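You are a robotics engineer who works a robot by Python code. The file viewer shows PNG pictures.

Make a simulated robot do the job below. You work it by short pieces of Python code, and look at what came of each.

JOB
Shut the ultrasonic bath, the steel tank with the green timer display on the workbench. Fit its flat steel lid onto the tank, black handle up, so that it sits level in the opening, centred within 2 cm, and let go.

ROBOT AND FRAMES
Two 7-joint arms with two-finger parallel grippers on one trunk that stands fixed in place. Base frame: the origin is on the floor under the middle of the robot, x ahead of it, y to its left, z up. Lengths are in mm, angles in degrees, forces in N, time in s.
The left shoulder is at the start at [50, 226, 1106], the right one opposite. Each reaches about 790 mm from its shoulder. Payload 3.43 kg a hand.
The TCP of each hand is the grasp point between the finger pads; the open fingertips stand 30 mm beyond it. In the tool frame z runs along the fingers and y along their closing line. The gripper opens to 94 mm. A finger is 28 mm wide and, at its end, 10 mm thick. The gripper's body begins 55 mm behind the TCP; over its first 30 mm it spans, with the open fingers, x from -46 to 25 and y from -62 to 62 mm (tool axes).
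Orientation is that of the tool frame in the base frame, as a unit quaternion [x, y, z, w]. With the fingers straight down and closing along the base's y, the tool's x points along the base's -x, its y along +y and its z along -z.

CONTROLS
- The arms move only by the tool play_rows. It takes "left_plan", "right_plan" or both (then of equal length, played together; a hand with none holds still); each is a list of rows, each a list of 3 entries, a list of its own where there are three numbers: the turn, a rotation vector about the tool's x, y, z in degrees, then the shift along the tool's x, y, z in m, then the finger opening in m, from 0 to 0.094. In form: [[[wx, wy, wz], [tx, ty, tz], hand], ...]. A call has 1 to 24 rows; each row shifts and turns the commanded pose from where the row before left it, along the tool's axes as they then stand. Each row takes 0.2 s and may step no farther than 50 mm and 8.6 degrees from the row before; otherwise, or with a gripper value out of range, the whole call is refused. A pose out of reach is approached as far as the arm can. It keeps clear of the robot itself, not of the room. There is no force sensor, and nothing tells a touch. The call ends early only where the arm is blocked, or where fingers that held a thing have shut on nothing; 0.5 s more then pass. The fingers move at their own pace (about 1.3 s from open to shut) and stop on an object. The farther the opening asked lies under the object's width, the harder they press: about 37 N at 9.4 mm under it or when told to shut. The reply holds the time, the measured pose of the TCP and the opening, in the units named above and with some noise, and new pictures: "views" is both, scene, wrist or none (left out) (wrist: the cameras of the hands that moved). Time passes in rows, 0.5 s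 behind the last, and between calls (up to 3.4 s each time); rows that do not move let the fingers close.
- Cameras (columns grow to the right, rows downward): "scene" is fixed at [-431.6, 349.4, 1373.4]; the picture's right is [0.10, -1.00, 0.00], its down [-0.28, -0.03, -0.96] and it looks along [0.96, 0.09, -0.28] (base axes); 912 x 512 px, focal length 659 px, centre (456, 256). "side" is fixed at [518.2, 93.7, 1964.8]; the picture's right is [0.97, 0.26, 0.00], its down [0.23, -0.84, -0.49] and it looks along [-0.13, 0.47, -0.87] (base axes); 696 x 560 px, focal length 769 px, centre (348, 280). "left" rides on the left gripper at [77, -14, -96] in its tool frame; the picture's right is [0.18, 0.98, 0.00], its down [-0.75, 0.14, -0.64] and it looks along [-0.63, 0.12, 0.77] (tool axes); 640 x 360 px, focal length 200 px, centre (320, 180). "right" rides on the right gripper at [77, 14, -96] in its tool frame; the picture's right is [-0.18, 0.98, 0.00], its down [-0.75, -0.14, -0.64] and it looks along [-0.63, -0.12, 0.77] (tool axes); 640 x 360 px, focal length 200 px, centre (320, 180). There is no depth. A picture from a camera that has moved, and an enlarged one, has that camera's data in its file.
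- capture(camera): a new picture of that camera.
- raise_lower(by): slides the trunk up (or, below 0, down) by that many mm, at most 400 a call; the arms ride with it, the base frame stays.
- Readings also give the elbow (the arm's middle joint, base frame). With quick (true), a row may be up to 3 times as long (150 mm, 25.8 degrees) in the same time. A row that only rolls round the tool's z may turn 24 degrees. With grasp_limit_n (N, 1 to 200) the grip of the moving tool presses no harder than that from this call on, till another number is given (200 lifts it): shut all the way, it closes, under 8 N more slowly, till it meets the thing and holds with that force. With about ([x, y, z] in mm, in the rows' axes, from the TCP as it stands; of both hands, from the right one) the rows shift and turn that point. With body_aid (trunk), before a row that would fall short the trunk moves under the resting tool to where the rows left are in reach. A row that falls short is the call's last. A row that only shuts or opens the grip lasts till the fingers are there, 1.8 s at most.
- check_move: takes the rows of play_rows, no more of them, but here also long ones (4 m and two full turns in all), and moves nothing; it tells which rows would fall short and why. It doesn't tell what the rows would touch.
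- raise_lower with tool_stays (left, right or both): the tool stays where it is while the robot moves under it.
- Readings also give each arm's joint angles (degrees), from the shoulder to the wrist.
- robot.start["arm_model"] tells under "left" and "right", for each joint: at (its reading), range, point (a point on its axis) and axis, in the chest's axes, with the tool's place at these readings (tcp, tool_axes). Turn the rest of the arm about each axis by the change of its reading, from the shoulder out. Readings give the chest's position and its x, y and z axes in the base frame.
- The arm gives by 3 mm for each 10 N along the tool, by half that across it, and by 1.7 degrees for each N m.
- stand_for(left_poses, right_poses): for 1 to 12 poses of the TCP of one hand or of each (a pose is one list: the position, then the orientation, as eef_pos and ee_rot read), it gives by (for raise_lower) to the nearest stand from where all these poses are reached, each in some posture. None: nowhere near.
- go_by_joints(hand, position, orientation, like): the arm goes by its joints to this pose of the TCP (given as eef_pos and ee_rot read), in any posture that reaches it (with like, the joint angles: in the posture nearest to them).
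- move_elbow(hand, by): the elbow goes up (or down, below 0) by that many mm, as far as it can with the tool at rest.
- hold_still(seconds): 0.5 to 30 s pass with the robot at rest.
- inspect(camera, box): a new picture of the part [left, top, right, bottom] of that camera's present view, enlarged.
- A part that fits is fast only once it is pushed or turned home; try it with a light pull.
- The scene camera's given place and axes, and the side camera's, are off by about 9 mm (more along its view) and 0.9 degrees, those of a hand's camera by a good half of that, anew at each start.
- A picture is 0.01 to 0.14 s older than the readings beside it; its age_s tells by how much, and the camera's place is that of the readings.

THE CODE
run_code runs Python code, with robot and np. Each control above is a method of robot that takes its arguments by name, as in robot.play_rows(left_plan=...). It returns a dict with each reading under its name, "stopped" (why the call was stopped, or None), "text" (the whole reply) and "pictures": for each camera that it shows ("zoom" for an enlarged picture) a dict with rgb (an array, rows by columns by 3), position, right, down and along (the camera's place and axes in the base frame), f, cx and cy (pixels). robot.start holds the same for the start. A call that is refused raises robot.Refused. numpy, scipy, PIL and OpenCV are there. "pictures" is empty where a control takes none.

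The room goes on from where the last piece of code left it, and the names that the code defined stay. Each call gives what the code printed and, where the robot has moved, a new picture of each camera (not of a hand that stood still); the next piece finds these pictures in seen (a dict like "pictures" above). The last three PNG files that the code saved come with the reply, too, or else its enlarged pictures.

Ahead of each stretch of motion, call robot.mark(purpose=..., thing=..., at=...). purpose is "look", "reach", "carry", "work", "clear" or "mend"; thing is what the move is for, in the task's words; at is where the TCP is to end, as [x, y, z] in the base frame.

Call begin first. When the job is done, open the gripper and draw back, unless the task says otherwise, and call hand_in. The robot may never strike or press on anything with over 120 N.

Request:
begin()

```text
The code runs in /workdir/runs/start0.
time: 0.0
left_eef_pos: [278.6, 299.7, 1258.3]
left_ee_rot: [-0.001, 1.0, 0.0, 0.0]
left_grip_width: 93.9
left_joint angles: [1.0, 130.8, 41.6, 98.8, -37.4, 114.2, -143.3]
left_elbow: [62.0, 448.4, 1317.1]
right_eef_pos: [345.6, 0.2, 1237.2]
right_ee_rot: [0.0, 1.0, 0.001, 0.0]
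right_grip_width: 93.8
right_joint angles: [127.0, 9.2, -74.9, 77.1, -55.5, 115.2, -99.2]
right_elbow: [286.9, -255.0, 1293.2]
trunk travel left (down, up): [-133.0, 134.0]
chest position: [-0.7, -0.4, 1104.2]
chest axes: [[1.0, 0.0004, 0.0], [-0.0004, 1.0, 0.0], [0.0, 0.0, 1.0]]
at 0 s; pictures: scene, right, left, side
```

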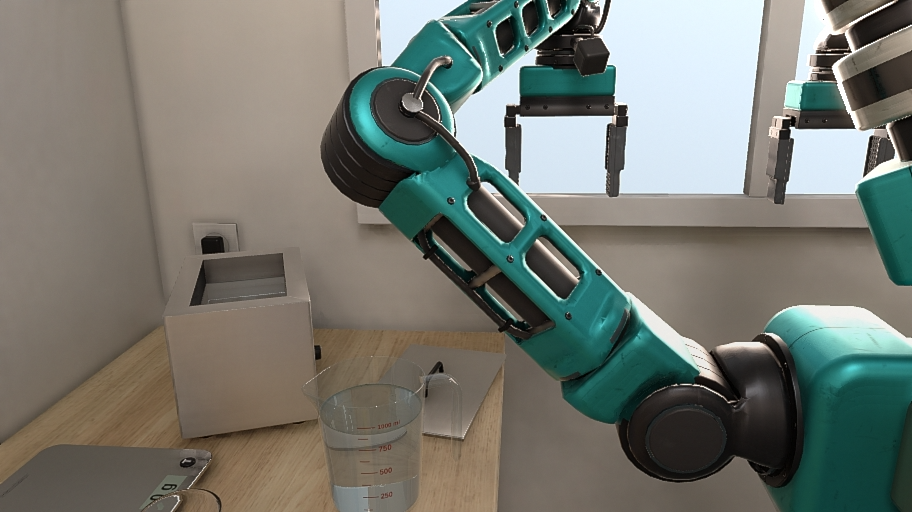

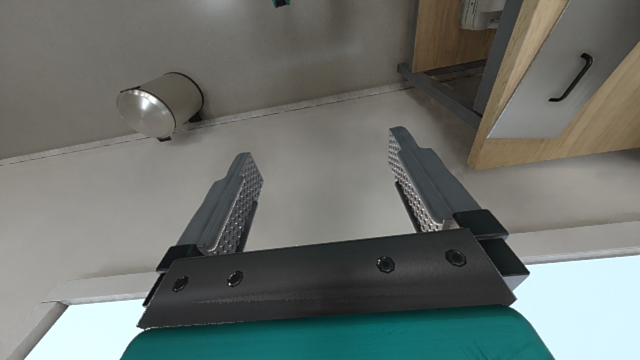

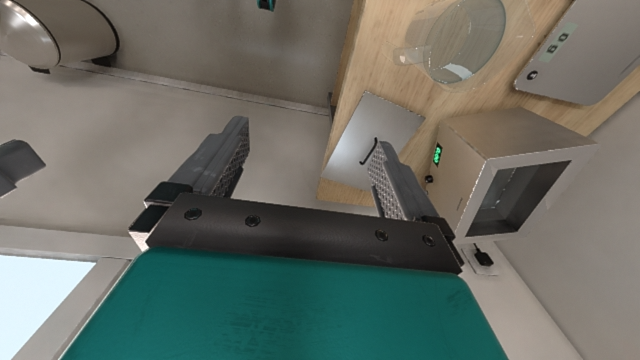

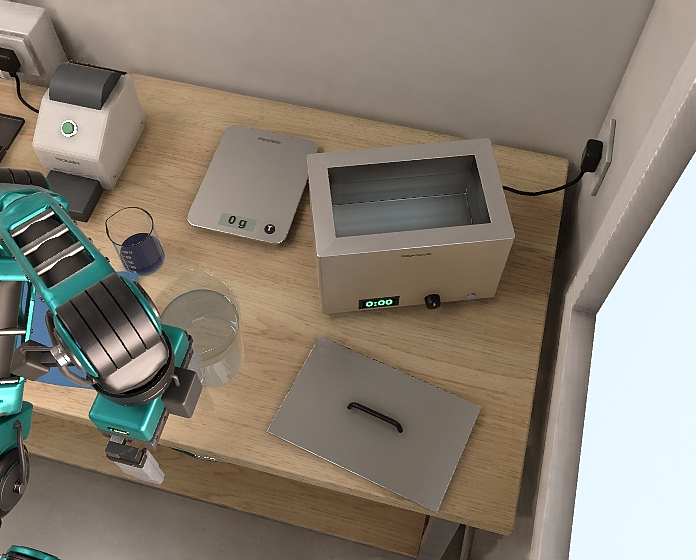

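```python
from PIL import Image
print({k:(v if k not in ('pictures',) else list(v)) for k,v in robot.start.items()})
for k,p in robot.start['pictures'].items():
    print(k,{a:b for a,b in p.items() if a!='rgb'})
z1=robot.inspect(camera='side',box=[250,320,500,520])
z2=robot.inspect(camera='side',box=[290,125,530,325])
z3=robot.inspect(camera='scene',box=[150,230,350,450])
for z in (z1,z2,z3):
    p=z['pictures']['zoom'];print(p['rgb'].shape,{a:b for a,b in p.items() if a!='rgb'})
```

```text
{'stopped': None, 'text': 'time: 0.0\nleft_eef_pos: [278.6, 299.7, 1258.3]\nleft_ee_rot: [-0.001, 1.0, 0.0, 0.0]\nleft_grip_width: 93.9\nleft_joint angles: [1.0, 130.8, 41.6, 98.8, -37.4, 114.2, -143.3]\nleft_elbow: [62.0, 448.4, 1317.1]\nright_eef_pos: [345.6, 0.2, 1237.2]\nright_ee_rot: [0.0, 1.0, 0.001, 0.0]\nright_grip_width: 93.8\nright_joint angles: [127.0, 9.2, -74.9, 77.1, -55.5, 115.2, -99.2]\nright_elbow: [286.9, -255.0, 1293.2]\ntrunk travel left (down, up): [-133.0, 134.0]\nchest position: [-0.7, -0.4, 1104.2]\nchest axes: [[1.0, 0.0004, 0.0], [-0.0004, 1.0, 0.0], [0.0, 0.0, 1.0]]', 'time': 0.0, 'left_eef_pos': [278.6, 299.7, 1258.3], 'left_ee_rot': [-0.001, 1.0, 0.0, 0.0], 'left_grip_width': 93.9, 'left_joint angles': [1.0, 130.8, 41.6, 98.8, -37.4, 114.2, -143.3], 'left_elbow': [62.0, 448.4, 1317.1], 'right_eef_pos': [345.6, 0.2, 1237.2], 'right_ee_rot': [0.0, 1.0, 0.001, 0.0], 'right_grip_width': 93.8, 'right_joint angles': [127.0, 9.2, -74.9, 77.1, -55.5, 115.2, -99.2], 'right_elbow': [286.9, -255.0, 1293.2], 'trunk travel left (down, up)': [-133.0, 134.0], 'chest position': [-0.7, -0.4, 1104.2], 'chest axes': [[1.0, 0.0004, 0.0], [-0.0004, 1.0, 0.0], [0.0, 0.0, 1.0]], 'pictures': ['scene', 'right', 'left', 'side'], 'arm_model': {'left': {'at': [0.99, 130.83, 41.59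, 98.76, -37.42, 114.17, -143.34], 'range': [[-66.0, 170.0], [-23.0, 147.0], [-147.0, 147.0], [2.0, 144.0], [-164.0, 164.0], [-115.0, 115.0], [-172.0, 172.0]], 'point': [[50.0, 161.2, 0.0], [50.0, 225.6, 0.0], [49.0, 294.6, 59.6], [61.4, 446.8, 208.9], [132.3, 409.2, 261.9], [278.7, 300.4, 343.8], [278.7, 300.4, 288.8]], 'axis': [[0.0, -1.0, 0.0], [0.9999, 0.0, 0.0172], [0.0112, -0.7567, -0.6537], [0.6735, 0.489, -0.5544], [-0.7322, 0.5443, -0.4095], [0.5965, 0.8026, 0.0001], [-0.0001, 0.0, 1.0]], 'slides': [False, False, False, False, False, False, False], 'tcp': [278.7, 300.4, 153.8], 'tool_axes': [[-1.0, -0.0006, -0.0001], [-0.0006, 1.0, 0.0], [0.0001, 0.0, -1.0]]}, 'right': {'at': [127.05, 9.22, -74.89, 77.09, -55.52, 115.16, -99.16], 'range': [[-66.0, 170.0], [-23.0, 147.0], [-147.0, 147.0], [2.0, 144.0], [-164.0, 164.0], [-115.0, 115.0], [-172.0, 172.0]], 'point': [[50.0, -161.2, 0.0], [50.0, -225.6, 0.0], [121.8, -240.2, 54.2], [288.7, -255.2, 186.7], [317.7, -178.6, 237.1], [346.3, -0.1, 322.3], [346.4, 0.0, 267.3]], 'axis': [[0.0, -1.0, 0.0], [0.6025, 0.0, -0.7981], [0.7878, -0.1602, 0.5947], [-0.615, -0.2572, 0.7454], [0.1434, 0.8931, 0.4265], [-0.9873, 0.1587, -0.0003], [0.0005, 0.0013, -1.0]], 'slides': [False, False, False, False, False, False, False], 'tcp': [346.4, 0.2, 132.3], 'tool_axes': [[-1.0, -0.0005, -0.0005], [-0.0005, 1.0, 0.0013], [0.0005, 0.0013, -1.0]]}}}
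scene {'position': array([-431.6,  349.4, 1373.4]), 'right': array([ 0.0957, -0.9954,  0.    ]), 'down': array([-0.2767, -0.0266, -0.9606]), 'along': array([ 0.9562,  0.092 , -0.2779]), 'f': 659.0, 'cx': 456.0, 'cy': 256.0, 'age_s': 0.048}
right {'position': array([ 269.6,   15.6, 1334.9]), 'right': array([0.1832, 0.9831, 0.0014]), 'down': array([ 0.7529, -0.1413,  0.6428]), 'along': array([ 0.6321, -0.1167, -0.766 ]), 'f': 199.8, 'cx': 320.0, 'cy': 180.0, 'age_s': 0.017}
left {'position': array([ 201.8,  284.5, 1355.5]), 'right': array([-1.862e-01,  9.825e-01, -3.000e-04]), 'down': array([0.7534, 0.1429, 0.6419]), 'along': array([ 0.6307,  0.1192, -0.7668]), 'f': 199.8, 'cx': 320.0, 'cy': 180.0, 'age_s': 0.037}
side {'position': array([ 518.2,   93.7, 1964.8]), 'right': array([0.966 , 0.2585, 0.    ]), 'down': array([ 0.2252, -0.8414, -0.4912]), 'along': array([-0.127 ,  0.4745, -0.871 ]), 'f': 769.3, 'cx': 348.0, 'cy': 280.0, 'age_s': 0.029}
(560, 696, 3) {'position': array([ 518.2,   93.7, 1964.8]), 'right': array([0.966 , 0.2585, 0.    ]), 'down': array([ 0.2252, -0.8414, -0.4912]), 'along': array([-0.127 ,  0.4745, -0.871 ]), 'f': 2141.7, 'cx': 272.8, 'cy': -109.8, 'age_s': 0.029}
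(560, 696, 3) {'position': array([ 518.2,   93.7, 1964.8]), 'right': array([0.966 , 0.2585, 0.    ]), 'down': array([ 0.2252, -0.8414, -0.4912]), 'along': array([-0.127 ,  0.4745, -0.871 ]), 'f': 2154.0, 'cx': 174.4, 'cy': 434.0, 'age_s': 0.029}
(512, 912, 3) {'position': array([-431.6,  349.4, 1373.4]), 'right': array([ 0.0957, -0.9954,  0.    ]), 'down': array([-0.2767, -0.0266, -0.9606]), 'along': array([ 0.9562,  0.092 , -0.2779]), 'f': 1533.8, 'cx': 935.4, 'cy': 60.5, 'age_s': 0.048}
at 0 s; pictures: 002_zoom.png, 003_zoom.png, 004_zoom.png
```

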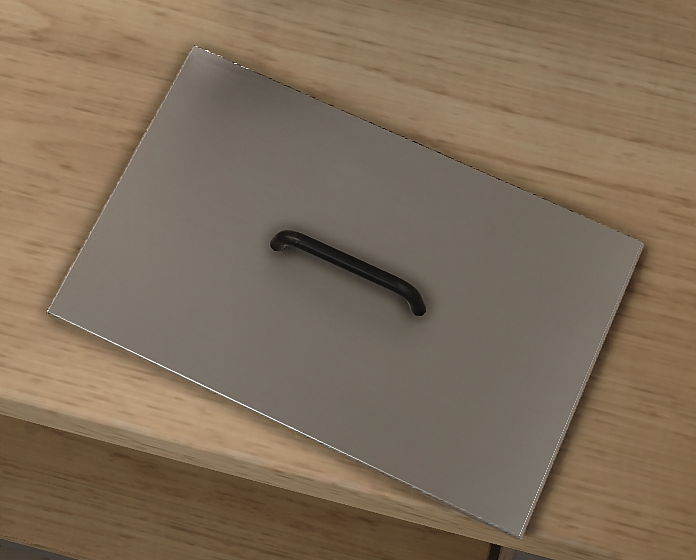

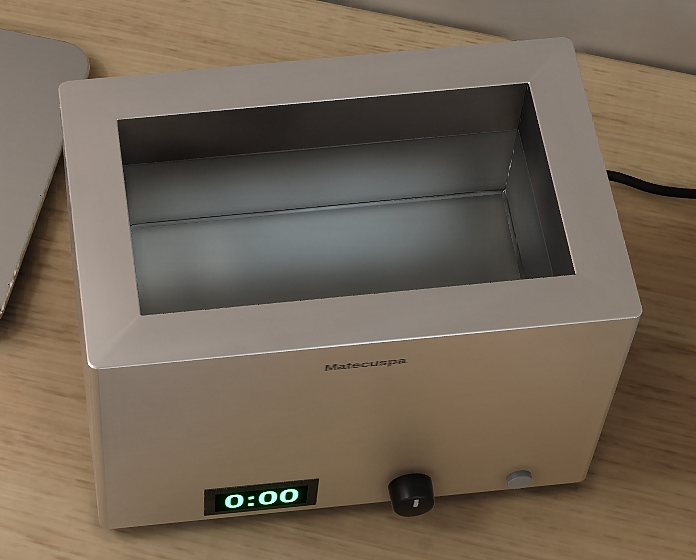

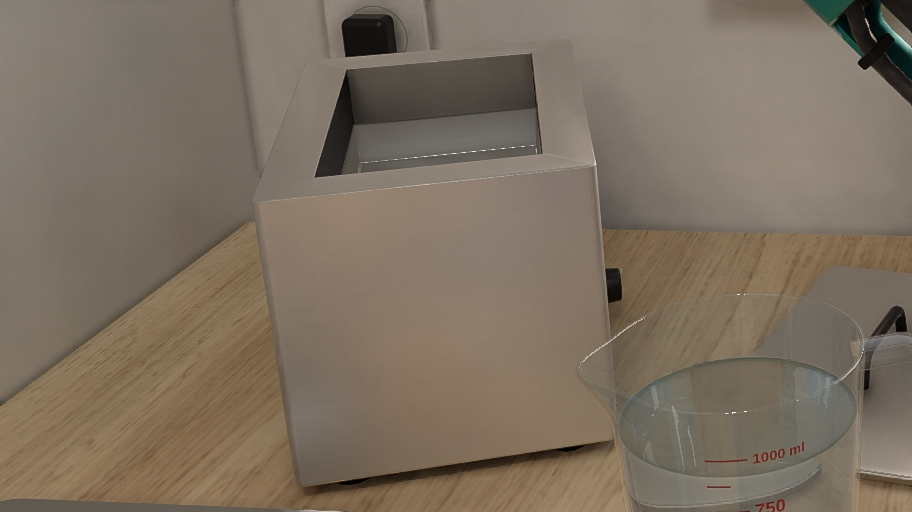

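```python
Z={'sideLid':z1['pictures']['zoom'],'sideTank':z2['pictures']['zoom'],'sceneTank':z3['pictures']['zoom']}
Z['sceneLid']=robot.inspect(camera='scene',box=[360,330,540,450])['pictures']['zoom']
Z['rightLid']=robot.inspect(camera='right',box=[440,0,640,180])['pictures']['zoom']
Z['leftAll']=robot.inspect(camera='left',box=[300,70,620,250])['pictures']['zoom']
for k in ('sceneLid','rightLid','leftAll'):
    p=Z[k];print(p['rgb'].shape,{a:b for a,b in p.items() if a!='rgb'})
```

```text
(512, 912, 3) {'position': array([-431.6,  349.4, 1373.4]), 'right': array([ 0.0957, -0.9954,  0.    ]), 'down': array([-0.2767, -0.0266, -0.9606]), 'along': array([ 0.9562,  0.092 , -0.2779]), 'f': 2811.9, 'cx': 481.6, 'cy': -315.7, 'age_s': 0.048}
(360, 640, 3) {'position': array([ 269.6,   15.6, 1334.9]), 'right': array([0.1832, 0.9831, 0.0014]), 'down': array([ 0.7529, -0.1413,  0.6428]), 'along': array([ 0.6321, -0.1167, -0.766 ]), 'f': 399.6, 'cx': 0.0, 'cy': 360.0, 'age_s': 0.017}
(360, 640, 3) {'position': array([ 201.8,  284.5, 1355.5]), 'right': array([-1.862e-01,  9.825e-01, -3.000e-04]), 'down': array([0.7534, 0.1429, 0.6419]), 'along': array([ 0.6307,  0.1192, -0.7668]), 'f': 399.6, 'cx': 40.0, 'cy': 220.0, 'age_s': 0.037}
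at 0 s; pictures: 005_zoom.png, 006_zoom.png, 007_zoom.png
```

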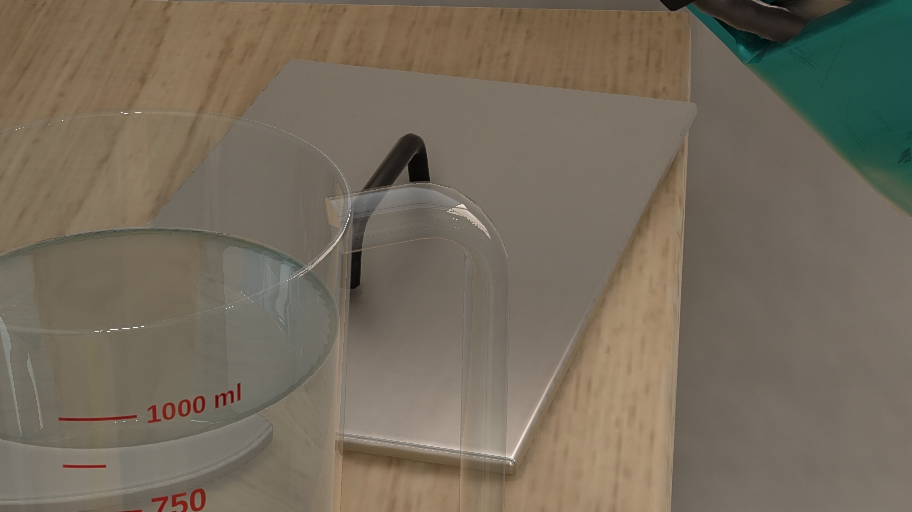

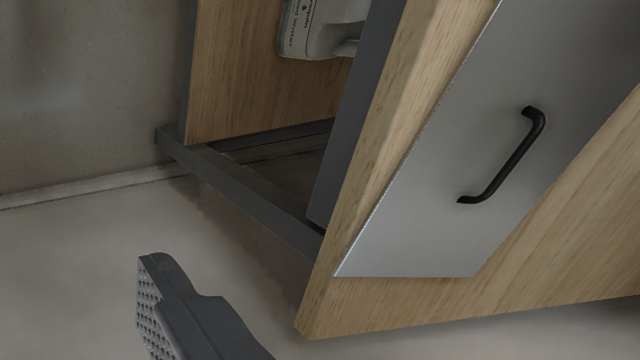

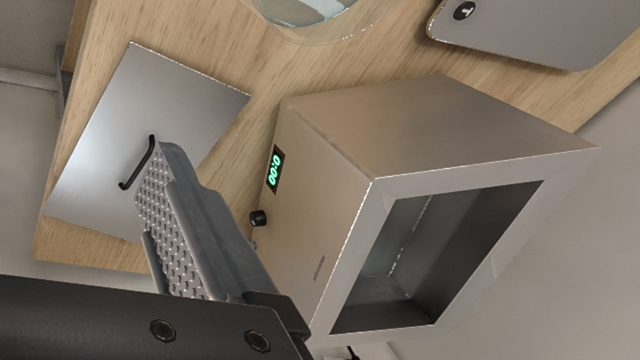

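```python
from scipy.spatial.transform import Rotation as Rot
from scipy.optimize import least_squares
np.set_printoptions(precision=1,suppress=True)
def ray(p,uv):
    d=p['along']+p['right']*(uv[0]-p['cx'])/p['f']+p['down']*(uv[1]-p['cy'])/p['f']
    return np.array(p['position'],float),d/np.linalg.norm(d)
def tri(obs):
    A=np.zeros((3,3));b=np.zeros(3)
    rs=[ray(Z[k],uv) for k,uv in obs]
    for o,d in rs:
        M=np.eye(3)-np.outer(d,d);A+=M;b+=M@o
    x=np.linalg.solve(A,b)
    return x,[np.linalg.norm(np.cross(x-o,d)) for o,d in rs]
OBS={
'A':[('sideLid',(48,312)),('sceneLid',(514,461)),('leftAll',(131,42))],
'B':[('sideLid',(194,46)),('leftAll',(251,96))],
'C':[('sideLid',(644,243)),('sceneLid',(291,59)),('rightLid',(474,277))],
'D':[('sideLid',(521,537)),('sceneLid',(697,103)),('rightLid',(334,276)),('leftAll',(43,212))],
'H1':[('sideLid',(277,246)),('sceneLid',(353,287)),('rightLid',(527,112)),('leftAll',(152,138))],
'H2':[('sideLid',(419,311)),('rightLid',(461,200)),('leftAll',(122,186))],
'T1':[('sideTank',(88,368)),('sceneTank',(596,165)),('leftAll',(372,179))],
'T2':[('sideTank',(59,83)),('sceneTank',(254,201)),('leftAll',(600,147))],
'T3':[('sideTank',(572,37)),('sceneTank',(306,61))],
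'T4':[('sideTank',(642,316)),('sceneTank',(571,40))],
'I1':[('sideTank',(141,315)),('sceneTank',(543,154)),('leftAll',(395,199))],
'I2':[('sideTank',(118,120)),('sceneTank',(314,178)),('leftAll',(544,180))],
'I3':[('sideTank',(529,82)),('sceneTank',(346,69)),('leftAll',(434,325))],
'I4':[('sideTank',(576,274)),('sceneTank',(532,53)),('leftAll',(329,335))],
}
for k,o in OBS.items():
    x,e=tri(o);print(k,x,np.array(e))
def camname(k):
    for c in ('side','scene','left','right'):
        if k.startswith(c): return c
CAMS=['side','scene','left','right']
def cor(p,dc):
    R0=np.array([p['right'],p['down'],p['along']]).T
    R=R0@Rot.from_rotvec(np.radians(dc[3:])).as_matrix()
    q=dict(p);q['position']=np.array(p['position'])+R0@dc[:3];q['right'],q['down'],q['along']=R.T
    return q
def proj(p,x):
    d=np.array(x)-p['position'];z=d@p['along']
    return np.array([p['cx']+p['f']*(d@p['right'])/z,p['cy']+p['f']*(d@p['down'])/z])
def rect(cx,cy,z,yaw,L,W):
    u=np.array([np.cos(np.radians(yaw)),np.sin(np.radians(yaw)),0]);v=np.array([-u[1],u[0],0]);c=np.array([cx,cy,z])
    return [c-u*L/2-v*W/2,c-u*L/2+v*W/2,c+u*L/2+v*W/2,c+u*L/2-v*W/2]
def model(m):
    P={}
    P['A'],P['B'],P['C'],P['D']=rect(*m[0:6])
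    h=rect(m[0],m[1],m[2],m[3],m[6],0);P['H1'],P['H2']=h[0],h[2]
    P['T1'],P['T2'],P['T3'],P['T4']=rect(*m[7:13])
    P['I1'],P['I2'],P['I3'],P['I4']=rect(*m[7:11],m[13],m[14])
    return P
def res(x):
    P=model(x[:15]);r=[]
    D={c:x[15+6*i:21+6*i] for i,c in enumerate(CAMS)}
    for k,o in OBS.items():
        for z,uv in o:
            r+=list((proj(cor(Z[z],D[camname(z)]),P[k])-uv)/1.5)
    for c in CAMS:
        s=1 if c in('side','scene') else .55
        r+=list(D[c][:3]/(np.array([5,5,8])*s))+list(D[c][3:]/(.55*s))
    return np.array(r)
x0=np.r_[450,400,850,-10,260,170,90,450,700,1050,20,270,170,210,110,np.zeros(24)]
S=least_squares(res,x0);cov=np.linalg.inv(S.jac.T@S.jac)
print(S.cost,S.x[:15],np.sqrt(np.diag(cov))[:15],S.x[15:].reshape(4,6),sep='\n');print(S.fun)
```

```text
A [314.  405.4 909.2] [5.3 7.1 5.4]
B [345.4 571.2 890.5] [0.9 0.9]
C [600.5 521.9 911.8] [7.5 4.6 4.7]
D [566.  358.1 910.4] [ 8.8  8.1  3.6 10.8]
H1 [416.8 469.9 911.5] [6.7 5.3 4.9 6.3]
H2 [494.7 454.4 908.9] [6.4 6.3 4.9]
T1 [ 338.6  603.7 1077.5] [1.9 9.8 8. ]
T2 [ 276.4  767.9 1074.3] [1.4 9.2 8.4]
T3 [ 528.3  868.9 1079.2] [5.2 5.2]
T4 [ 591.4  703.7 1081.3] [5.3 5.3]
I1 [ 354.7  639.9 1076.6] [2.  9.7 8. ]
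I2 [ 312.1  753.3 1074.4] [1.6 9.1 7.6]
I3 [ 513.1  832.6 1073.8] [1.1 9.5 8.6]
I4 [ 556.   719.3 1075.2] [ 1.8 10.1  8.9]
18.77705786235291
[ 456.5  467.8  900.9  -11.   260.7  165.9   80.2  432.9  738.3 1075.
   21.   269.7  174.6  214.4  120.2]
[3.6 3.3 4.8 0.2 2.1 1.4 1.  3.5 4.8 3.7 0.2 2.3 1.5 1.8 1.1]
[[ 2.3 -0.7 10.7  0.2 -0.1  0.3]
 [ 1.4  6.   2.3 -0.4  0.1  0.8]
 [ 1.4  3.6 -7.2 -0.1  0.2  0.1]
 [-2.1 -1.5  2.3 -0.  -0.3 -0.3]]
[-0.4 -0.2  1.1  0.4  0.1  1.   0.1  0.2  0.3  0.7 -0.2  0.3  0.6  0.3
 -0.2  0.6 -0.1  0.4 -0.7  0.5  0.5  0.4 -0.4  1.2  0.3 -0.5 -1.2 -1.
 -0.5 -1.  -0.2 -0.8  0.1 -0.7 -0.1 -0.1 -0.6 -1.1  0.9  0.3  0.   0.4
  0.6  0.1  0.1 -0.1 -0.7  0.5  1.   0.3 -0.6  0.1  1.   0.   0.6 -0.4
 -0.7 -0.7 -0.   0.3  0.1  0.2 -0.3  0.4 -0.5 -0.3  0.2 -0.1 -0.3 -0.2
  0.   0.3  0.4 -0.3 -0.2 -0.7 -0.3  0.2 -0.2 -0.2 -0.4 -0.3  0.5 -0.1
  1.3  0.4 -0.2  0.6  0.3  1.2  0.3 -0.7  0.2  1.4  0.5  1.3 -1.6 -0.4
  0.8  0.3 -0.8 -0.5  0.5 -0.  -1.  -0.9]
at 0 s; pictures: none, as the robot has not moved
```

```python
Z['sideH']=robot.inspect(camera='side',box=[320,370,436,464])['pictures']['zoom']
Z['sceneH']=robot.inspect(camera='scene',box=[290,335,500,512])['pictures']['zoom']
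Z['rightH']=robot.inspect(camera='right',box=[515,45,625,110])['pictures']['zoom']
R0=np.array([[-1,0,0],[0,1,0],[0,0,-1.]])
def ori(yaw,tilt,roll=0):
    # tilt>0: fingers point forward along the handle
    return Rot.from_euler('z',yaw,degrees=True)*Rot.from_euler('x',roll,degrees=True)*Rot.from_euler('y',-tilt,degrees=True)*Rot.from_matrix(R0)
print(ori(0,30).as_matrix())
for t in (0,15,20,25,30,35,40):
    a=[456,468,938]+list(ori(-11,t).as_quat());b=[433,738,1122]+list(ori(21,t).as_quat());c=[433,738,1165]+list(ori(21,t).as_quat())
    print(t,robot.stand_for(left_poses=[a,b,c])['text'])
```

```text
[[-0.9  0.   0.5]
 [ 0.   1.   0. ]
 [-0.5  0.  -0.9]]
0 by: None
15 by: None
20 by: None
25 by: None
30 by: None
35 by: 100.0
40 by: 100.0
at 0 s; pictures: scene, side, 008_zoom.png, 009_zoom.png, 010_zoom.png
```

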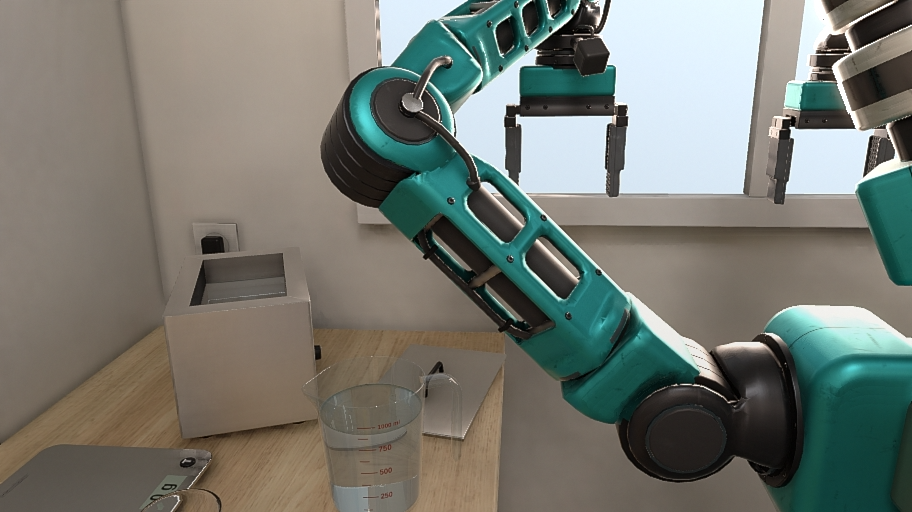

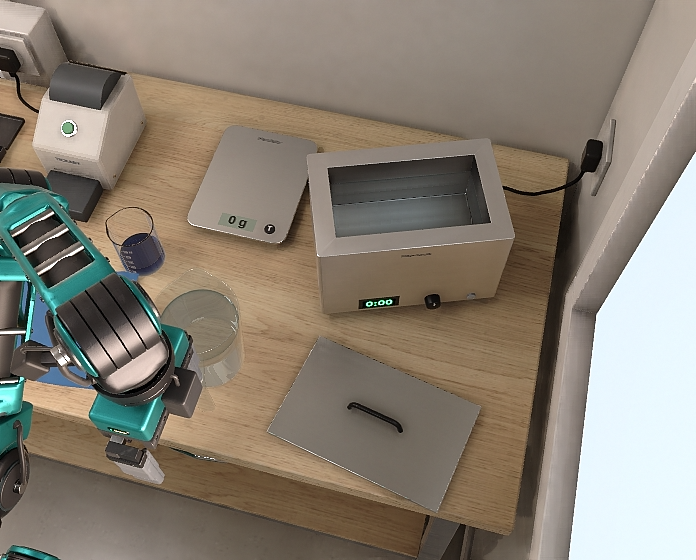

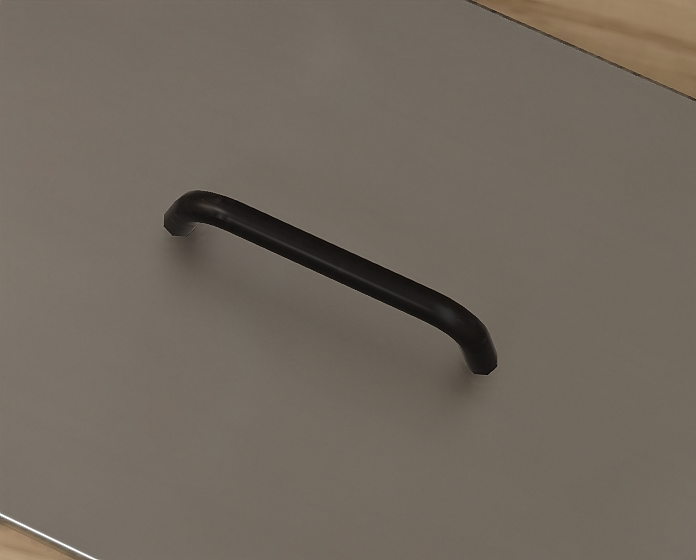

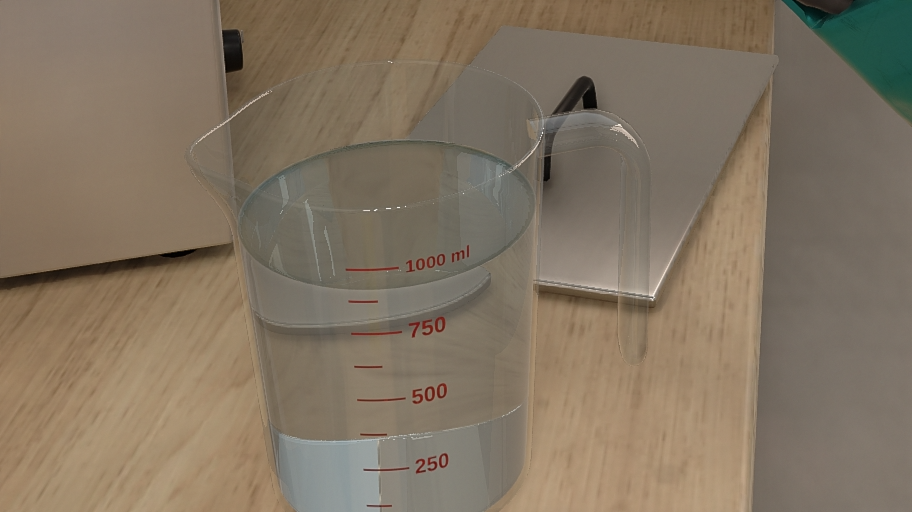

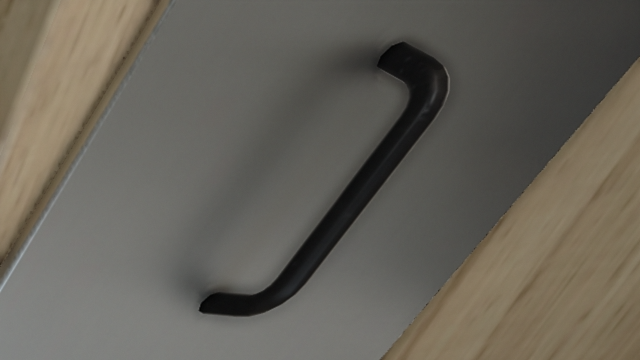

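```python
DC={c:S.x[15+6*i:21+6*i] for i,c in enumerate(CAMS)}
def cz(k): return cor(Z[k],DC[camname(k)])
def hit(p,uv,n,x):
    o,d=ray(p,uv);n=np.array(n,float);return o+d*((np.array(x)-o)@n)/(d@n)
m=S.x[:15];lc=m[:3];u=np.array([np.cos(np.radians(m[3])),np.sin(np.radians(m[3])),0]);v=np.array([-u[1],u[0],0])
for k,uv in [('sideH',(333,260)),('rightH',(358,190)),('sceneLid',(392,167))]:
    x=hit(cz(k),uv,v,lc);print(k,(x-lc)@u,x[2]-lc[2])
for k,uv in [('sideH',(178,224)),('sideH',(483,362)),('rightH',(393,56)),('rightH',(209,303))]:
    x=hit(cz(k),uv,[0,0,1],lc);print(k,(x-lc)@u,(x-lc)@v)
print('dia',27/Z['sideH']['f']*1100)
Z['side0']=robot.start['pictures']['side'];Z['scene0']=robot.start['pictures']['scene'];Z['left0']=robot.start['pictures']['left']
def tric(obs):
    A=np.zeros((3,3));b=np.zeros(3)
    rs=[ray(cz(k),uv) for k,uv in obs]
    for o,d in rs:
        M=np.eye(3)-np.outer(d,d);A+=M;b+=M@o
    x=np.linalg.solve(A,b)
    return x,np.array([np.linalg.norm(np.cross(x-o,d)) for o,d in rs])
print('jug top',tric([('side0',(196,306)),('sceneH',(385,132))]))
print('jug water',tric([('side0',(200,322)),('sceneH',(386,212))]))
print('table corner',tric([('side0',(512,533)),('rightLid',(306,340)),('leftAll',(32,260))]))
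for t,r in [(30,0),(33,0),(35,0),(40,0),(45,0),(50,0),(20,15),(25,15),(30,10),(30,15),(30,20),(20,20),(20,25),(0,30),(0,35),(15,25)]:
    a=[456,468,938]+list(ori(-11,t,r).as_quat());b=[433,738,1115]+list(ori(21,t,r).as_quat());c=[433,738,1145]+list(ori(21,t,r).as_quat())
    w=np.array(c[:3])-190*ori(21,t,r).as_matrix()[:,2]
    print(t,r,robot.stand_for(left_poses=[a,b,c])['text'],w,np.linalg.norm(w-[50,226,1106]))
```

```text
sideH 0.19502548573999415 22.780626330113932
rightH -4.070773908006803 18.987990428651187
sceneLid 6.226020076493594 22.112436158947844
sideH -40.32699579565432 -0.2528642247798259
sideH 40.1565241791797 0.07566832028103429
rightH -40.37251957107526 -0.08614294841606772
rightH 39.624028799103066 -1.29560176035653
dia 6.480471307004146
jug top (array([ 195.6,  505.8, 1042.1]), array([5.2, 5.2]))
jug water (array([ 196.5,  503.9, 1006.8]), array([1.4, 1.4]))
table corner (array([671.5, 362.8, 895. ]), array([0.8, 1.7, 2.4]))
30 0 by: None [ 344.3  704.  1309.5] 597.0676801804944
33 0 by: 100.0 [ 336.4  700.9 1304.3] 588.9879015218437
35 0 by: 100.0 [ 331.3  698.9 1300.6] 583.6677395541491
40 0 by: 100.0 [ 319.   694.2 1290.5] 570.6586902710799
45 0 by: 100.0 [ 307.6  689.9 1279.4] 558.1702540863748
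50 0 by: 100.0 [ 297.1  685.8 1267.1] 546.3363382742704
20 15 by: None [ 388.9  671.6 1317.5] 598.4114583249439
25 15 by: 100.0 [ 374.   667.6 1311.3] 584.9499138597926
30 10 by: 100.0 [ 354.5  677.3 1307. ] 580.3645952650437
30 15 by: 100.0 [ 359.6  664.2 1303.9] 571.8655625127475
30 20 by: 100.0 [ 364.5  651.4 1299.6] 563.350607315598
20 20 by: 100.0 [ 394.2  657.7 1312.8] 589.5826552164107
20 25 by: 100.0 [ 399.4  644.3 1306.8] 580.8065559167013
0 30 by: None [ 467.   649.3 1309.5] 628.1307413929437
0 35 by: None [ 472.1  636.3 1300.6] 619.9410041687925
15 25 by: 100.0 [ 414.9  648.  1311.3] 594.440097591855
at 0 s; pictures: scene, side
```

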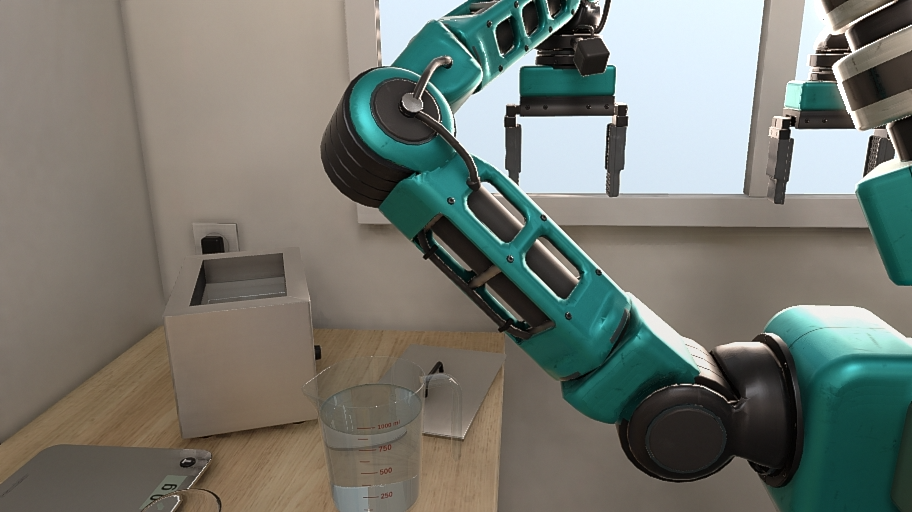

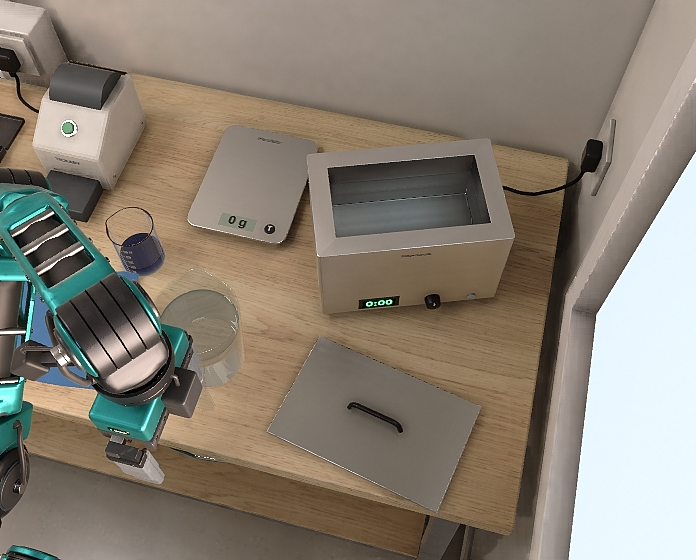

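```python
from scipy.spatial.transform import Slerp
def rows_from(p,R,poses):
    rows=[];p=np.array(p,float)
    for q,Q,g in poses:
        w=(R.inv()*Q).as_rotvec(degrees=True);t=R.inv().apply(np.array(q,float)-p)/1000
        rows.append([[float(a) for a in w],[float(a) for a in t],float(g)]);p=np.array(q,float);R=Q
    return rows
p0=np.array(robot.start['left_eef_pos']);Q0=Rot.from_quat(robot.start['left_ee_rot'])
for t in (35,38,40,45):
    poses=[([400,440,1050],ori(-11,t),.05),([446,470,937],ori(-11,t),.05),([446,480,1140],ori(-5,t),.05),([424,735,1140],ori(21,t),.05),([424,735,1112],ori(21,t),.05)]
    r=robot.check_move(left_plan=rows_from(p0,Q0,poses));print(t,r['text'])
    print([robot.stand_for(left_poses=[list(q)+list(Q.as_quat())])['text'] for q,Q,g in poses])
print(r.keys())
```

```text
35 left hand would fall short: row 2, 3, 4, 5 (row 2: joint 7 at its end (1 is at the shoulder); short by 122.0 mm and 0.0 degrees; another posture of the arm reaches the last pose; with body_aid the robot looks for a place from which the rows are in reach)
['by: 0.0', 'by: 0.0', 'by: 0.0', 'by: 100.0', 'by: 100.0']
38 left hand would fall short: row 1, 2, 3, 4, 5 (row 1: joint 7 at its end (1 is at the shoulder); short by 5.0 mm and 1.0 degrees; another posture of the arm reaches the last pose; with body_aid the robot looks for a place from which the rows are in reach)
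['by: 0.0', 'by: 0.0', 'by: 0.0', 'by: 100.0', 'by: 100.0']
40 left hand would fall short: row 1, 2, 3, 4, 5 (row 1: joint 7 at its end (1 is at the shoulder); short by 7.0 mm and 1.0 degrees; another posture of the arm reaches the last pose; with body_aid the robot looks for a place from which the rows are in reach)
['by: 0.0', 'by: 0.0', 'by: 0.0', 'by: 100.0', 'by: 100.0']
45 left hand would fall short: row 1, 2, 3, 4, 5 (row 1: joint 7 at its end (1 is at the shoulder); short by 10.0 mm and 2.0 degrees; another posture of the arm reaches the last pose; with body_aid the robot looks for a place from which the rows are in reach)
['by: 0.0', 'by: 0.0', 'by: 0.0', 'by: 100.0', 'by: 100.0']
dict_keys(['stopped', 'text', 'left hand would fall short', 'pictures'])
at 0 s; pictures: scene, side
```

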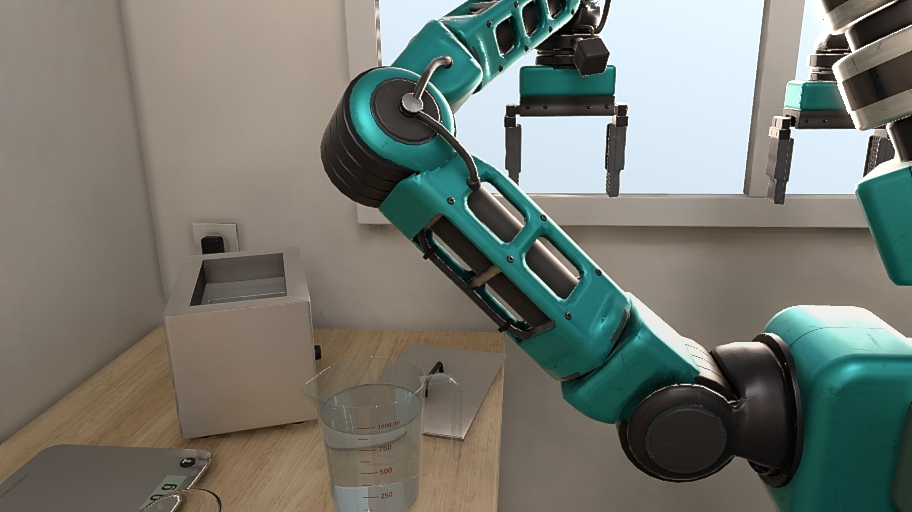

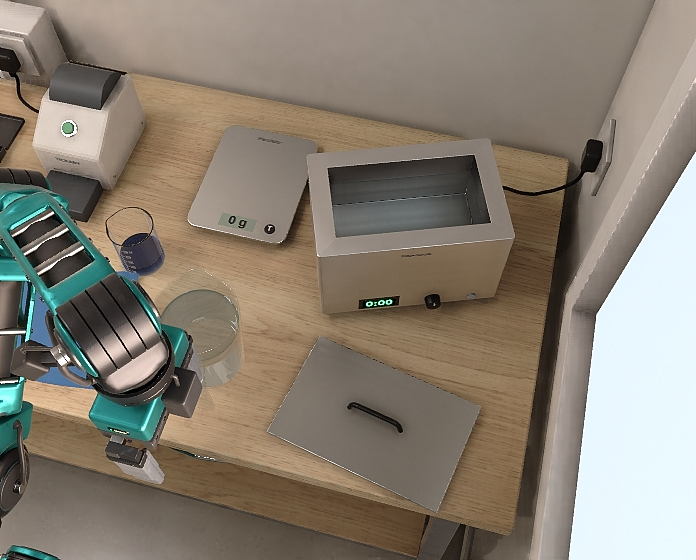

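```python
AM=robot.start['arm_model']['left']
AT=np.array(AM['at']);RG=np.array(AM['range']);PT=np.array(AM['point']);AX=np.array(AM['axis']);AX/=np.linalg.norm(AX,axis=1)[:,None]
CH=np.array(robot.start['chest position'])
def fk(q,dz=0):
    R=np.eye(3);t=np.zeros(3);pts=[]
    for i in range(7):
        pts.append(R@PT[i]+t)
        Ri=Rot.from_rotvec(AX[i]*np.radians(q[i]-AT[i])).as_matrix()
        t=t+R@(PT[i]-Ri@PT[i]);R=R@Ri
    o=CH+[0,0,dz]
    return R@np.array(AM['tcp'])+t+o,R@np.array(AM['tool_axes']).T,np.array(pts)+o
def swiv(pts):
    s,e,w=pts[1],pts[3],pts[5];a=(w-s)/np.linalg.norm(w-s);up=np.array([0,0,1.])-a*a[2];up/=np.linalg.norm(up);l=np.cross(up,a)
    return np.degrees(np.arctan2((e-s)@up,(e-s)@l))
def ik(p,Q,sw,q0,dz=0):
    def f(q):
        x,R,pts=fk(q,dz)
        return np.r_[x-p,3*(Rot.from_matrix(R)*Q.inv()).as_rotvec(degrees=True),0.3*(swiv(pts)-sw)]
    s=least_squares(f,q0);return s.x,np.linalg.norm(s.fun)
print(swiv(fk(AT)[2]))
FL=Rot.from_euler('z',180,degrees=True)
for dz in (0,120):
  for name,p,Q in [('pick',[446,470,937],ori(-11,35)),('lift',[446,480,1140],ori(-5,35)),('over',[424,735,1140],ori(21,35)),('place',[424,735,1112],ori(21,35))]:
    q=AT.copy()
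    for sw in (80,60,40,20,0,-20):
        q,e=ik(np.array(p,float),Q,sw,q,dz);print(dz,name,sw,q,round(e,1),fk(q,dz)[2][3])
```

```text
14.78945503633478
0 pick 80 [ -26.8  147.7  -31.3  105.6   54.9   22.6 -284.9] 0.0 [ 178.   396.4 1320.6]
0 pick 60 [ -17.3  133.8  -24.8  105.6   -1.1   14.6 -238.7] 0.0 [ 127.5  450.2 1293.8]
0 pick 40 [  -7.2  119.3  -20.6  105.6  -55.9   23.  -193.7] 0.0 [  85.8  493.5 1243.4]
0 pick 20 [   8.1  104.6  -22.5  105.6  -78.5   37.9 -181.3] 0.0 [  57.8  521.1 1175.5]
0 pick 0 [ 104.    94.3 -105.3  105.6  -91.7   54.  -179.4] 0.0 [  47.   529.6 1098.2]
0 pick -20 [ 170.7  106.9 -158.9  105.6 -102.5   70.  -181.7] 0.0 [  54.5  518.  1021. ]
0 lift 80 [  -8.5  162.5  -35.4   94.5   21.7   44.7 -237.4] 0.0 [ 108.   327.5 1384.9]
0 lift 60 [  -0.7  150.   -24.7   94.5   -7.3   42.8 -216. ] 0.0 [  70.5  384.3 1362.9]
0 lift 40 [   5.4  136.4  -14.5   94.5  -34.5   48.1 -196.5] 0.0 [  48.4  438.3 1321.7]
0 lift 20 [   8.9  122.2   -3.3   94.5  -55.8   58.7 -183.5] 0.0 [  44.3  483.  1266.1]
0 lift 0 [   5.9  107.8   13.3   94.5  -72.2   72.1 -176.3] 0.0 [  58.7  513.1 1202.9]
0 lift -20 [ -43.7   96.5   76.    94.5  -86.1   86.7 -173.5] 0.0 [  89.9  524.8 1139.7]
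0 over 80 [ -29.   135.1  -39.8   39.    12.7   62.  -221.1] 0.0 [ 162.7  448.9 1276.8]
0 over 60 [ -23.8  129.5  -24.7   39.    -9.7   61.8 -213.5] 0.0 [ 141.5  464.9 1267.7]
0 over 40 [ -20.7  123.2   -8.4   39.   -31.7   64.2 -206.4] 0.0 [ 125.9  480.9 1250.7]
0 over 20 [ -21.   116.7   10.8   39.   -52.7   68.8 -200.9] 0.0 [ 117.8  494.9 1227.7]
0 over 0 [ -27.4  110.7   35.6   39.   -72.6   74.8 -197.7] 0.0 [ 118.1  505.3 1201.6]
0 over -20 [ -43.7  106.7   69.9   39.   -91.6   81.5 -196.7] 0.0 [ 127.   510.8 1175.5]
0 place 80 [ -28.5  134.8  -40.4   44.7   13.6   56.8 -223.1] 0.0 [ 160.5  449.8 1277.1]
0 place 60 [ -22.3  128.6  -26.4   44.7  -10.    56.5 -213.9] 0.0 [ 135.3  468.2 1266.3]
0 place 40 [ -18.1  121.5  -11.3   44.7  -32.9   59.3 -205.4] 0.0 [ 116.4  486.2 1245.9]
0 place 20 [ -17.5  114.1    6.8   44.7  -54.4   64.6 -199.1] 0.0 [ 106.3  501.6 1218.5]
0 place 0 [ -24.5  107.1   31.9   44.7  -74.2   71.6 -195.5] 0.0 [ 106.   512.5 1187.4]
0 place -20 [ -47.9  102.4   73.1   44.7  -92.9   79.2 -194.7] 0.0 [ 115.7  517.7 1156.3]
120 pick 80 [ -47.6  137.4  -20.8  100.1   88.4   19.8 -323.1] 0.0 [ 223.6  435.9 1358.2]
120 pick 60 [ -40.8  123.   -12.8  100.1   50.1    4.9 -297.2] 0.0 [ 169.8  482.4 1333.8]
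120 pick 40 [ -35.6  108.1   -4.3  100.1  -80.1   12.6 -179.1] 0.0 [ 119.7  514.5 1288. ]
120 pick 20 [ -46.8   93.1   19.9  100.1  -94.7   28.2 -177.1] 0.0 [  79.1  528.2 1226.3]
120 pick 0 [-194.   102.4  180.1  100.1 -103.8   43.5 -181.3] 0.0 [  53.   521.9 1156.2]
120 pick -20 [-190.2  117.4  189.7  100.1 -112.5   58.3 -187.5] 0.0 [  44.5  496.5 1086. ]
120 lift 80 [ -16.8  154.9  -34.5  104.6   35.6   27.1 -256.9] 0.0 [ 143.2  364.1 1478.4]
120 lift 60 [  -7.5  141.5  -26.8  104.6  -10.3   23.4 -219.7] 0.0 [  97.3  421.2 1452.2]
120 lift 40 [   1.4  127.3  -20.6  104.6  -49.4   31.6 -189.4] 0.0 [  63.6  471.3 1403. ]
120 lift 20 [  11.4  112.5  -16.7  104.6  -71.4   45.7 -176.8] 0.0 [  46.2  508.1 1336.6]
120 lift 0 [  32.6   97.7  -24.7  104.6  -85.8   61.4 -172.8] 0.0 [  47.2  527.4 1261.2]
120 lift -20 [ 178.2   98.6 -157.4  104.5  -97.6   77.4 -173.3] 0.0 [  66.5  526.7 1185.8]
120 over 80 [ -31.7  131.1  -38.7   55.    17.3   43.3 -229.9] 0.0 [ 162.7  462.3 1377.9]
120 over 60 [ -23.6  123.5  -27.3   55.   -10.5   42.7 -216.2] 0.0 [ 129.7  483.6 1363.8]
120 over 40 [ -16.9  115.1  -15.3   55.   -36.9   46.5 -204. ] 0.0 [ 103.8  502.6 1337.2]
120 over 20 [ -13.3  106.1   -0.9   55.   -59.8   53.5 -195.9] 0.0 [  88.1  517.2 1301.4]
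120 over 0 [ -23.3   97.3   26.9   55.   -79.5   62.2 -192.1] 0.0 [  84.5  525.4 1260.6]
120 over -20 [-114.3   95.3  135.4   55.   -97.3   71.6 -191.8] 0.0 [  93.4  526.4 1219.9]
120 place 80 [ -33.9  129.4  -37.2   56.3   18.7   40.  -232.2] 0.0 [ 165.1  467.6 1367.6]
120 place 60 [ -25.6  121.5  -26.3   56.4  -10.4   39.3 -217.2] 0.0 [ 130.8  488.8 1352.9]
120 place 40 [ -18.4  112.8  -14.9   56.4  -37.9   43.3 -204. ] 0.0 [ 103.5  507.2 1325.5]
120 place 20 [ -14.3  103.7   -1.1   56.4  -61.3   50.6 -195.5] 0.0 [  86.4  520.5 1288.4]
120 place 0 [ -30.    94.7   32.2   56.3  -81.1   59.6 -191.8] 0.0 [  81.7  527.1 1246.4]
120 place -20 [-140.9   96.5  160.6   56.3  -98.7   69.1 -191.7] 0.0 [  89.8  526.3 1204.3]
at 0 s; pictures: none, as the robot has not moved
```

```python
def O(yaw,t): return ori(yaw,t)*FL
for t in (25,30,35,40):
    poses=[([446,470,937],O(-11,t)),([446,480,1140],O(-5,t)),([424,735,1145],O(21,t)),([424,735,1112],O(21,t))]
    print(t,[robot.stand_for(left_poses=[list(q)+list(Q.as_quat())])['text'] for q,Q in poses])
    q=np.array([-5,115,-20,105,-60,25,-10.])
    for p,Q in poses:
        q,e=ik(np.array(p,float),Q,35,q);print('   ',q,round(e,1))
qpre,e=ik(np.array([430,473,1005.]),O(-11,35),35,np.array([-5,115,-20,105,-60,25,-10.]));print(qpre,e)
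for s in np.linspace(0,1,9):
    x,R,pts=fk(AT+(qpre-AT)*s);print(x,pts[3],pts[5],x+R@[77,-14,-96])
```

```text
25 ['by: 0.0', 'by: 0.0', 'by: None', 'by: None']
    [-13.2 117.1  -9.2 101.1 -62.8  38.9  -6.6] 0.0
    [ -1.2 132.8  -3.7  87.2 -42.5  63.3 -10.7] 0.0
    [-48.4 126.9   4.2   7.7 -24.   85.6 -32.8] 4.2
    [-41.2 122.   14.2  21.7 -41.1  78.9 -27.9] 0.0
30 ['by: 0.0', 'by: 0.0', 'by: 100.0', 'by: 100.0']
    [ -8.6 116.4 -14.7 103.5 -63.2  32.7  -7.4] 0.0
    [  2.8 132.8  -7.8  90.9 -41.5  56.9 -11.5] 0.0
    [-33.  122.9   7.4  25.6 -38.3  75.7 -27.3] 0.0
    [-27.2 120.3   1.8  35.8 -39.8  68.8 -24.7] 0.0
35 ['by: 0.0', 'by: 0.0', 'by: 100.0', 'by: 100.0']
    [ -4.2 115.6 -20.1 105.6 -63.3  26.4  -8.8] 0.0
    [  6.5 132.9 -11.8  94.5 -40.4  50.4 -12.6] 0.0
    [-21.  122.   -3.3  37.8 -36.9  66.1 -25.1] 0.0
    [-17.5 119.7  -7.1  44.7 -38.5  60.4 -23.6] 0.0
40 ['by: 0.0', 'by: 0.0', 'by: 100.0', 'by: 100.0']
    [ -0.2 114.9 -25.4 107.5 -62.8  20.2 -10.9] 0.0
    [ 10.  133.  -15.8  97.8 -39.1  43.9 -14.2] 0.0
    [-12.4 121.7 -11.2  46.2 -35.4  57.8 -24.5] 0.0
    [ -9.8 119.5 -14.5  51.7 -37.   52.6 -23.6] 0.0
[  7.5 122.9 -24.8 107.1 -51.5  33.5 -15.6] 4.260143098195963e-13
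[ 278.  300. 1258.] [  60.7  446.4 1313.1] [ 278.  300. 1448.] [ 201.  286. 1354.]
[ 312.8  309.9 1230.4] [  59.7  451.5 1307.7] [ 301.3  325.1 1419.4] [ 240.5  276.2 1325.2]
[ 344.8  324.8 1201.3] [  58.5  456.5 1301.9] [ 320.   351.2 1387.9] [ 285.5  275.5 1298.2]
[ 373.   344.1 1170.8] [  57.1  461.6 1295.9] [ 333.7  377.8 1353.6] [ 331.8  286.4 1272.4]
[ 396.4  366.9 1139. ] [  55.5  466.5 1289.7] [ 342.2  404.  1317.2] [ 375.   309.6 1246.7]
[ 414.2  392.3 1106. ] [  53.6  471.4 1283.3] [ 345.3  429.4 1279.1] [ 410.4  344.3 1220.1]
[ 425.9  419.1 1072.3] [  51.6  476.1 1276.7] [ 343.1  453.1 1239.9] [ 434.5  387.6 1191.8]
[ 431.2  446.4 1038.5] [  49.3  480.6 1269.9] [ 335.6  474.7 1200.2] [ 444.8  436.  1161.1]
[ 430.  473. 1005.] [  46.8  484.9 1263.1] [ 323.   493.8 1160.6] [ 440.5  485.2 1127.8]
at 0 s; pictures: scene, side
```

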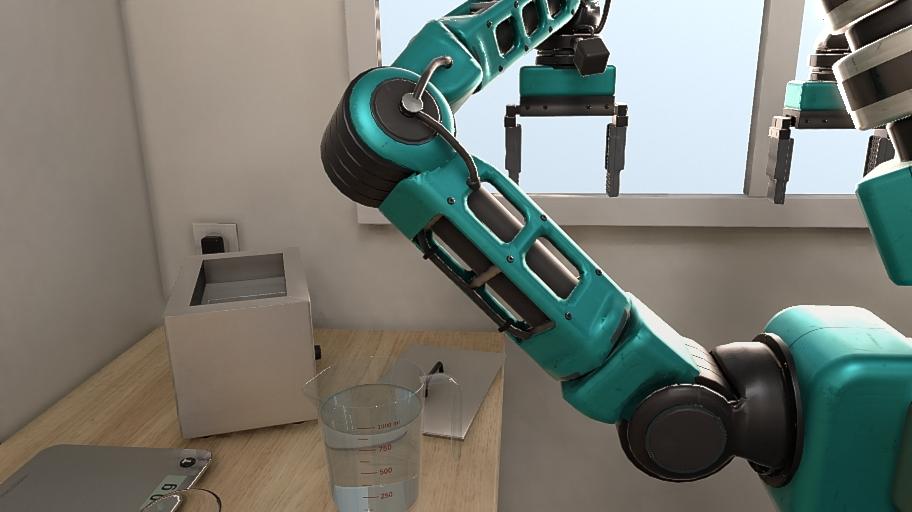

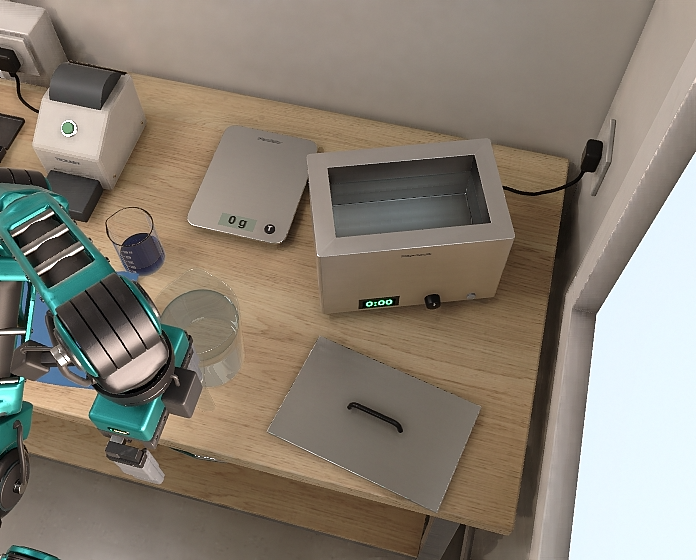

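```python
robot.mark(purpose='reach',thing='flat steel lid (black handle)',at=[430,473,1005])
r=robot.go_by_joints(hand='left',position=[430,473,1005],orientation=[float(a) for a in O(-11,35).as_quat()],like=[float(a) for a in qpre])
print(r['text'])
```

```text
time: 3.1
left_eef_pos: [430.8, 473.4, 1005.3]
left_ee_rot: [0.95, -0.091, 0.298, 0.028]
left_grip_width: 93.9
left_joint angles: [7.2, 122.9, -24.9, 107.2, -51.6, 33.1, -15.5]
left_elbow: [47.6, 486.4, 1264.9]
right_eef_pos: [345.8, 0.2, 1237.1]
right_ee_rot: [0.0, 1.0, 0.001, 0.0]
right_grip_width: 93.8
right_joint angles: [127.0, 9.2, -74.9, 77.2, -55.5, 115.1, -99.1]
right_elbow: [286.9, -255.0, 1293.2]
trunk travel left (down, up): [-133.0, 134.0]
chest position: [-0.5, -0.1, 1105.0]
chest axes: [[1.0, 0.0, -0.0001], [0.0, 1.0, 0.0], [0.0001, 0.0, 1.0]]
at 3 s; pictures: scene, left, side
```

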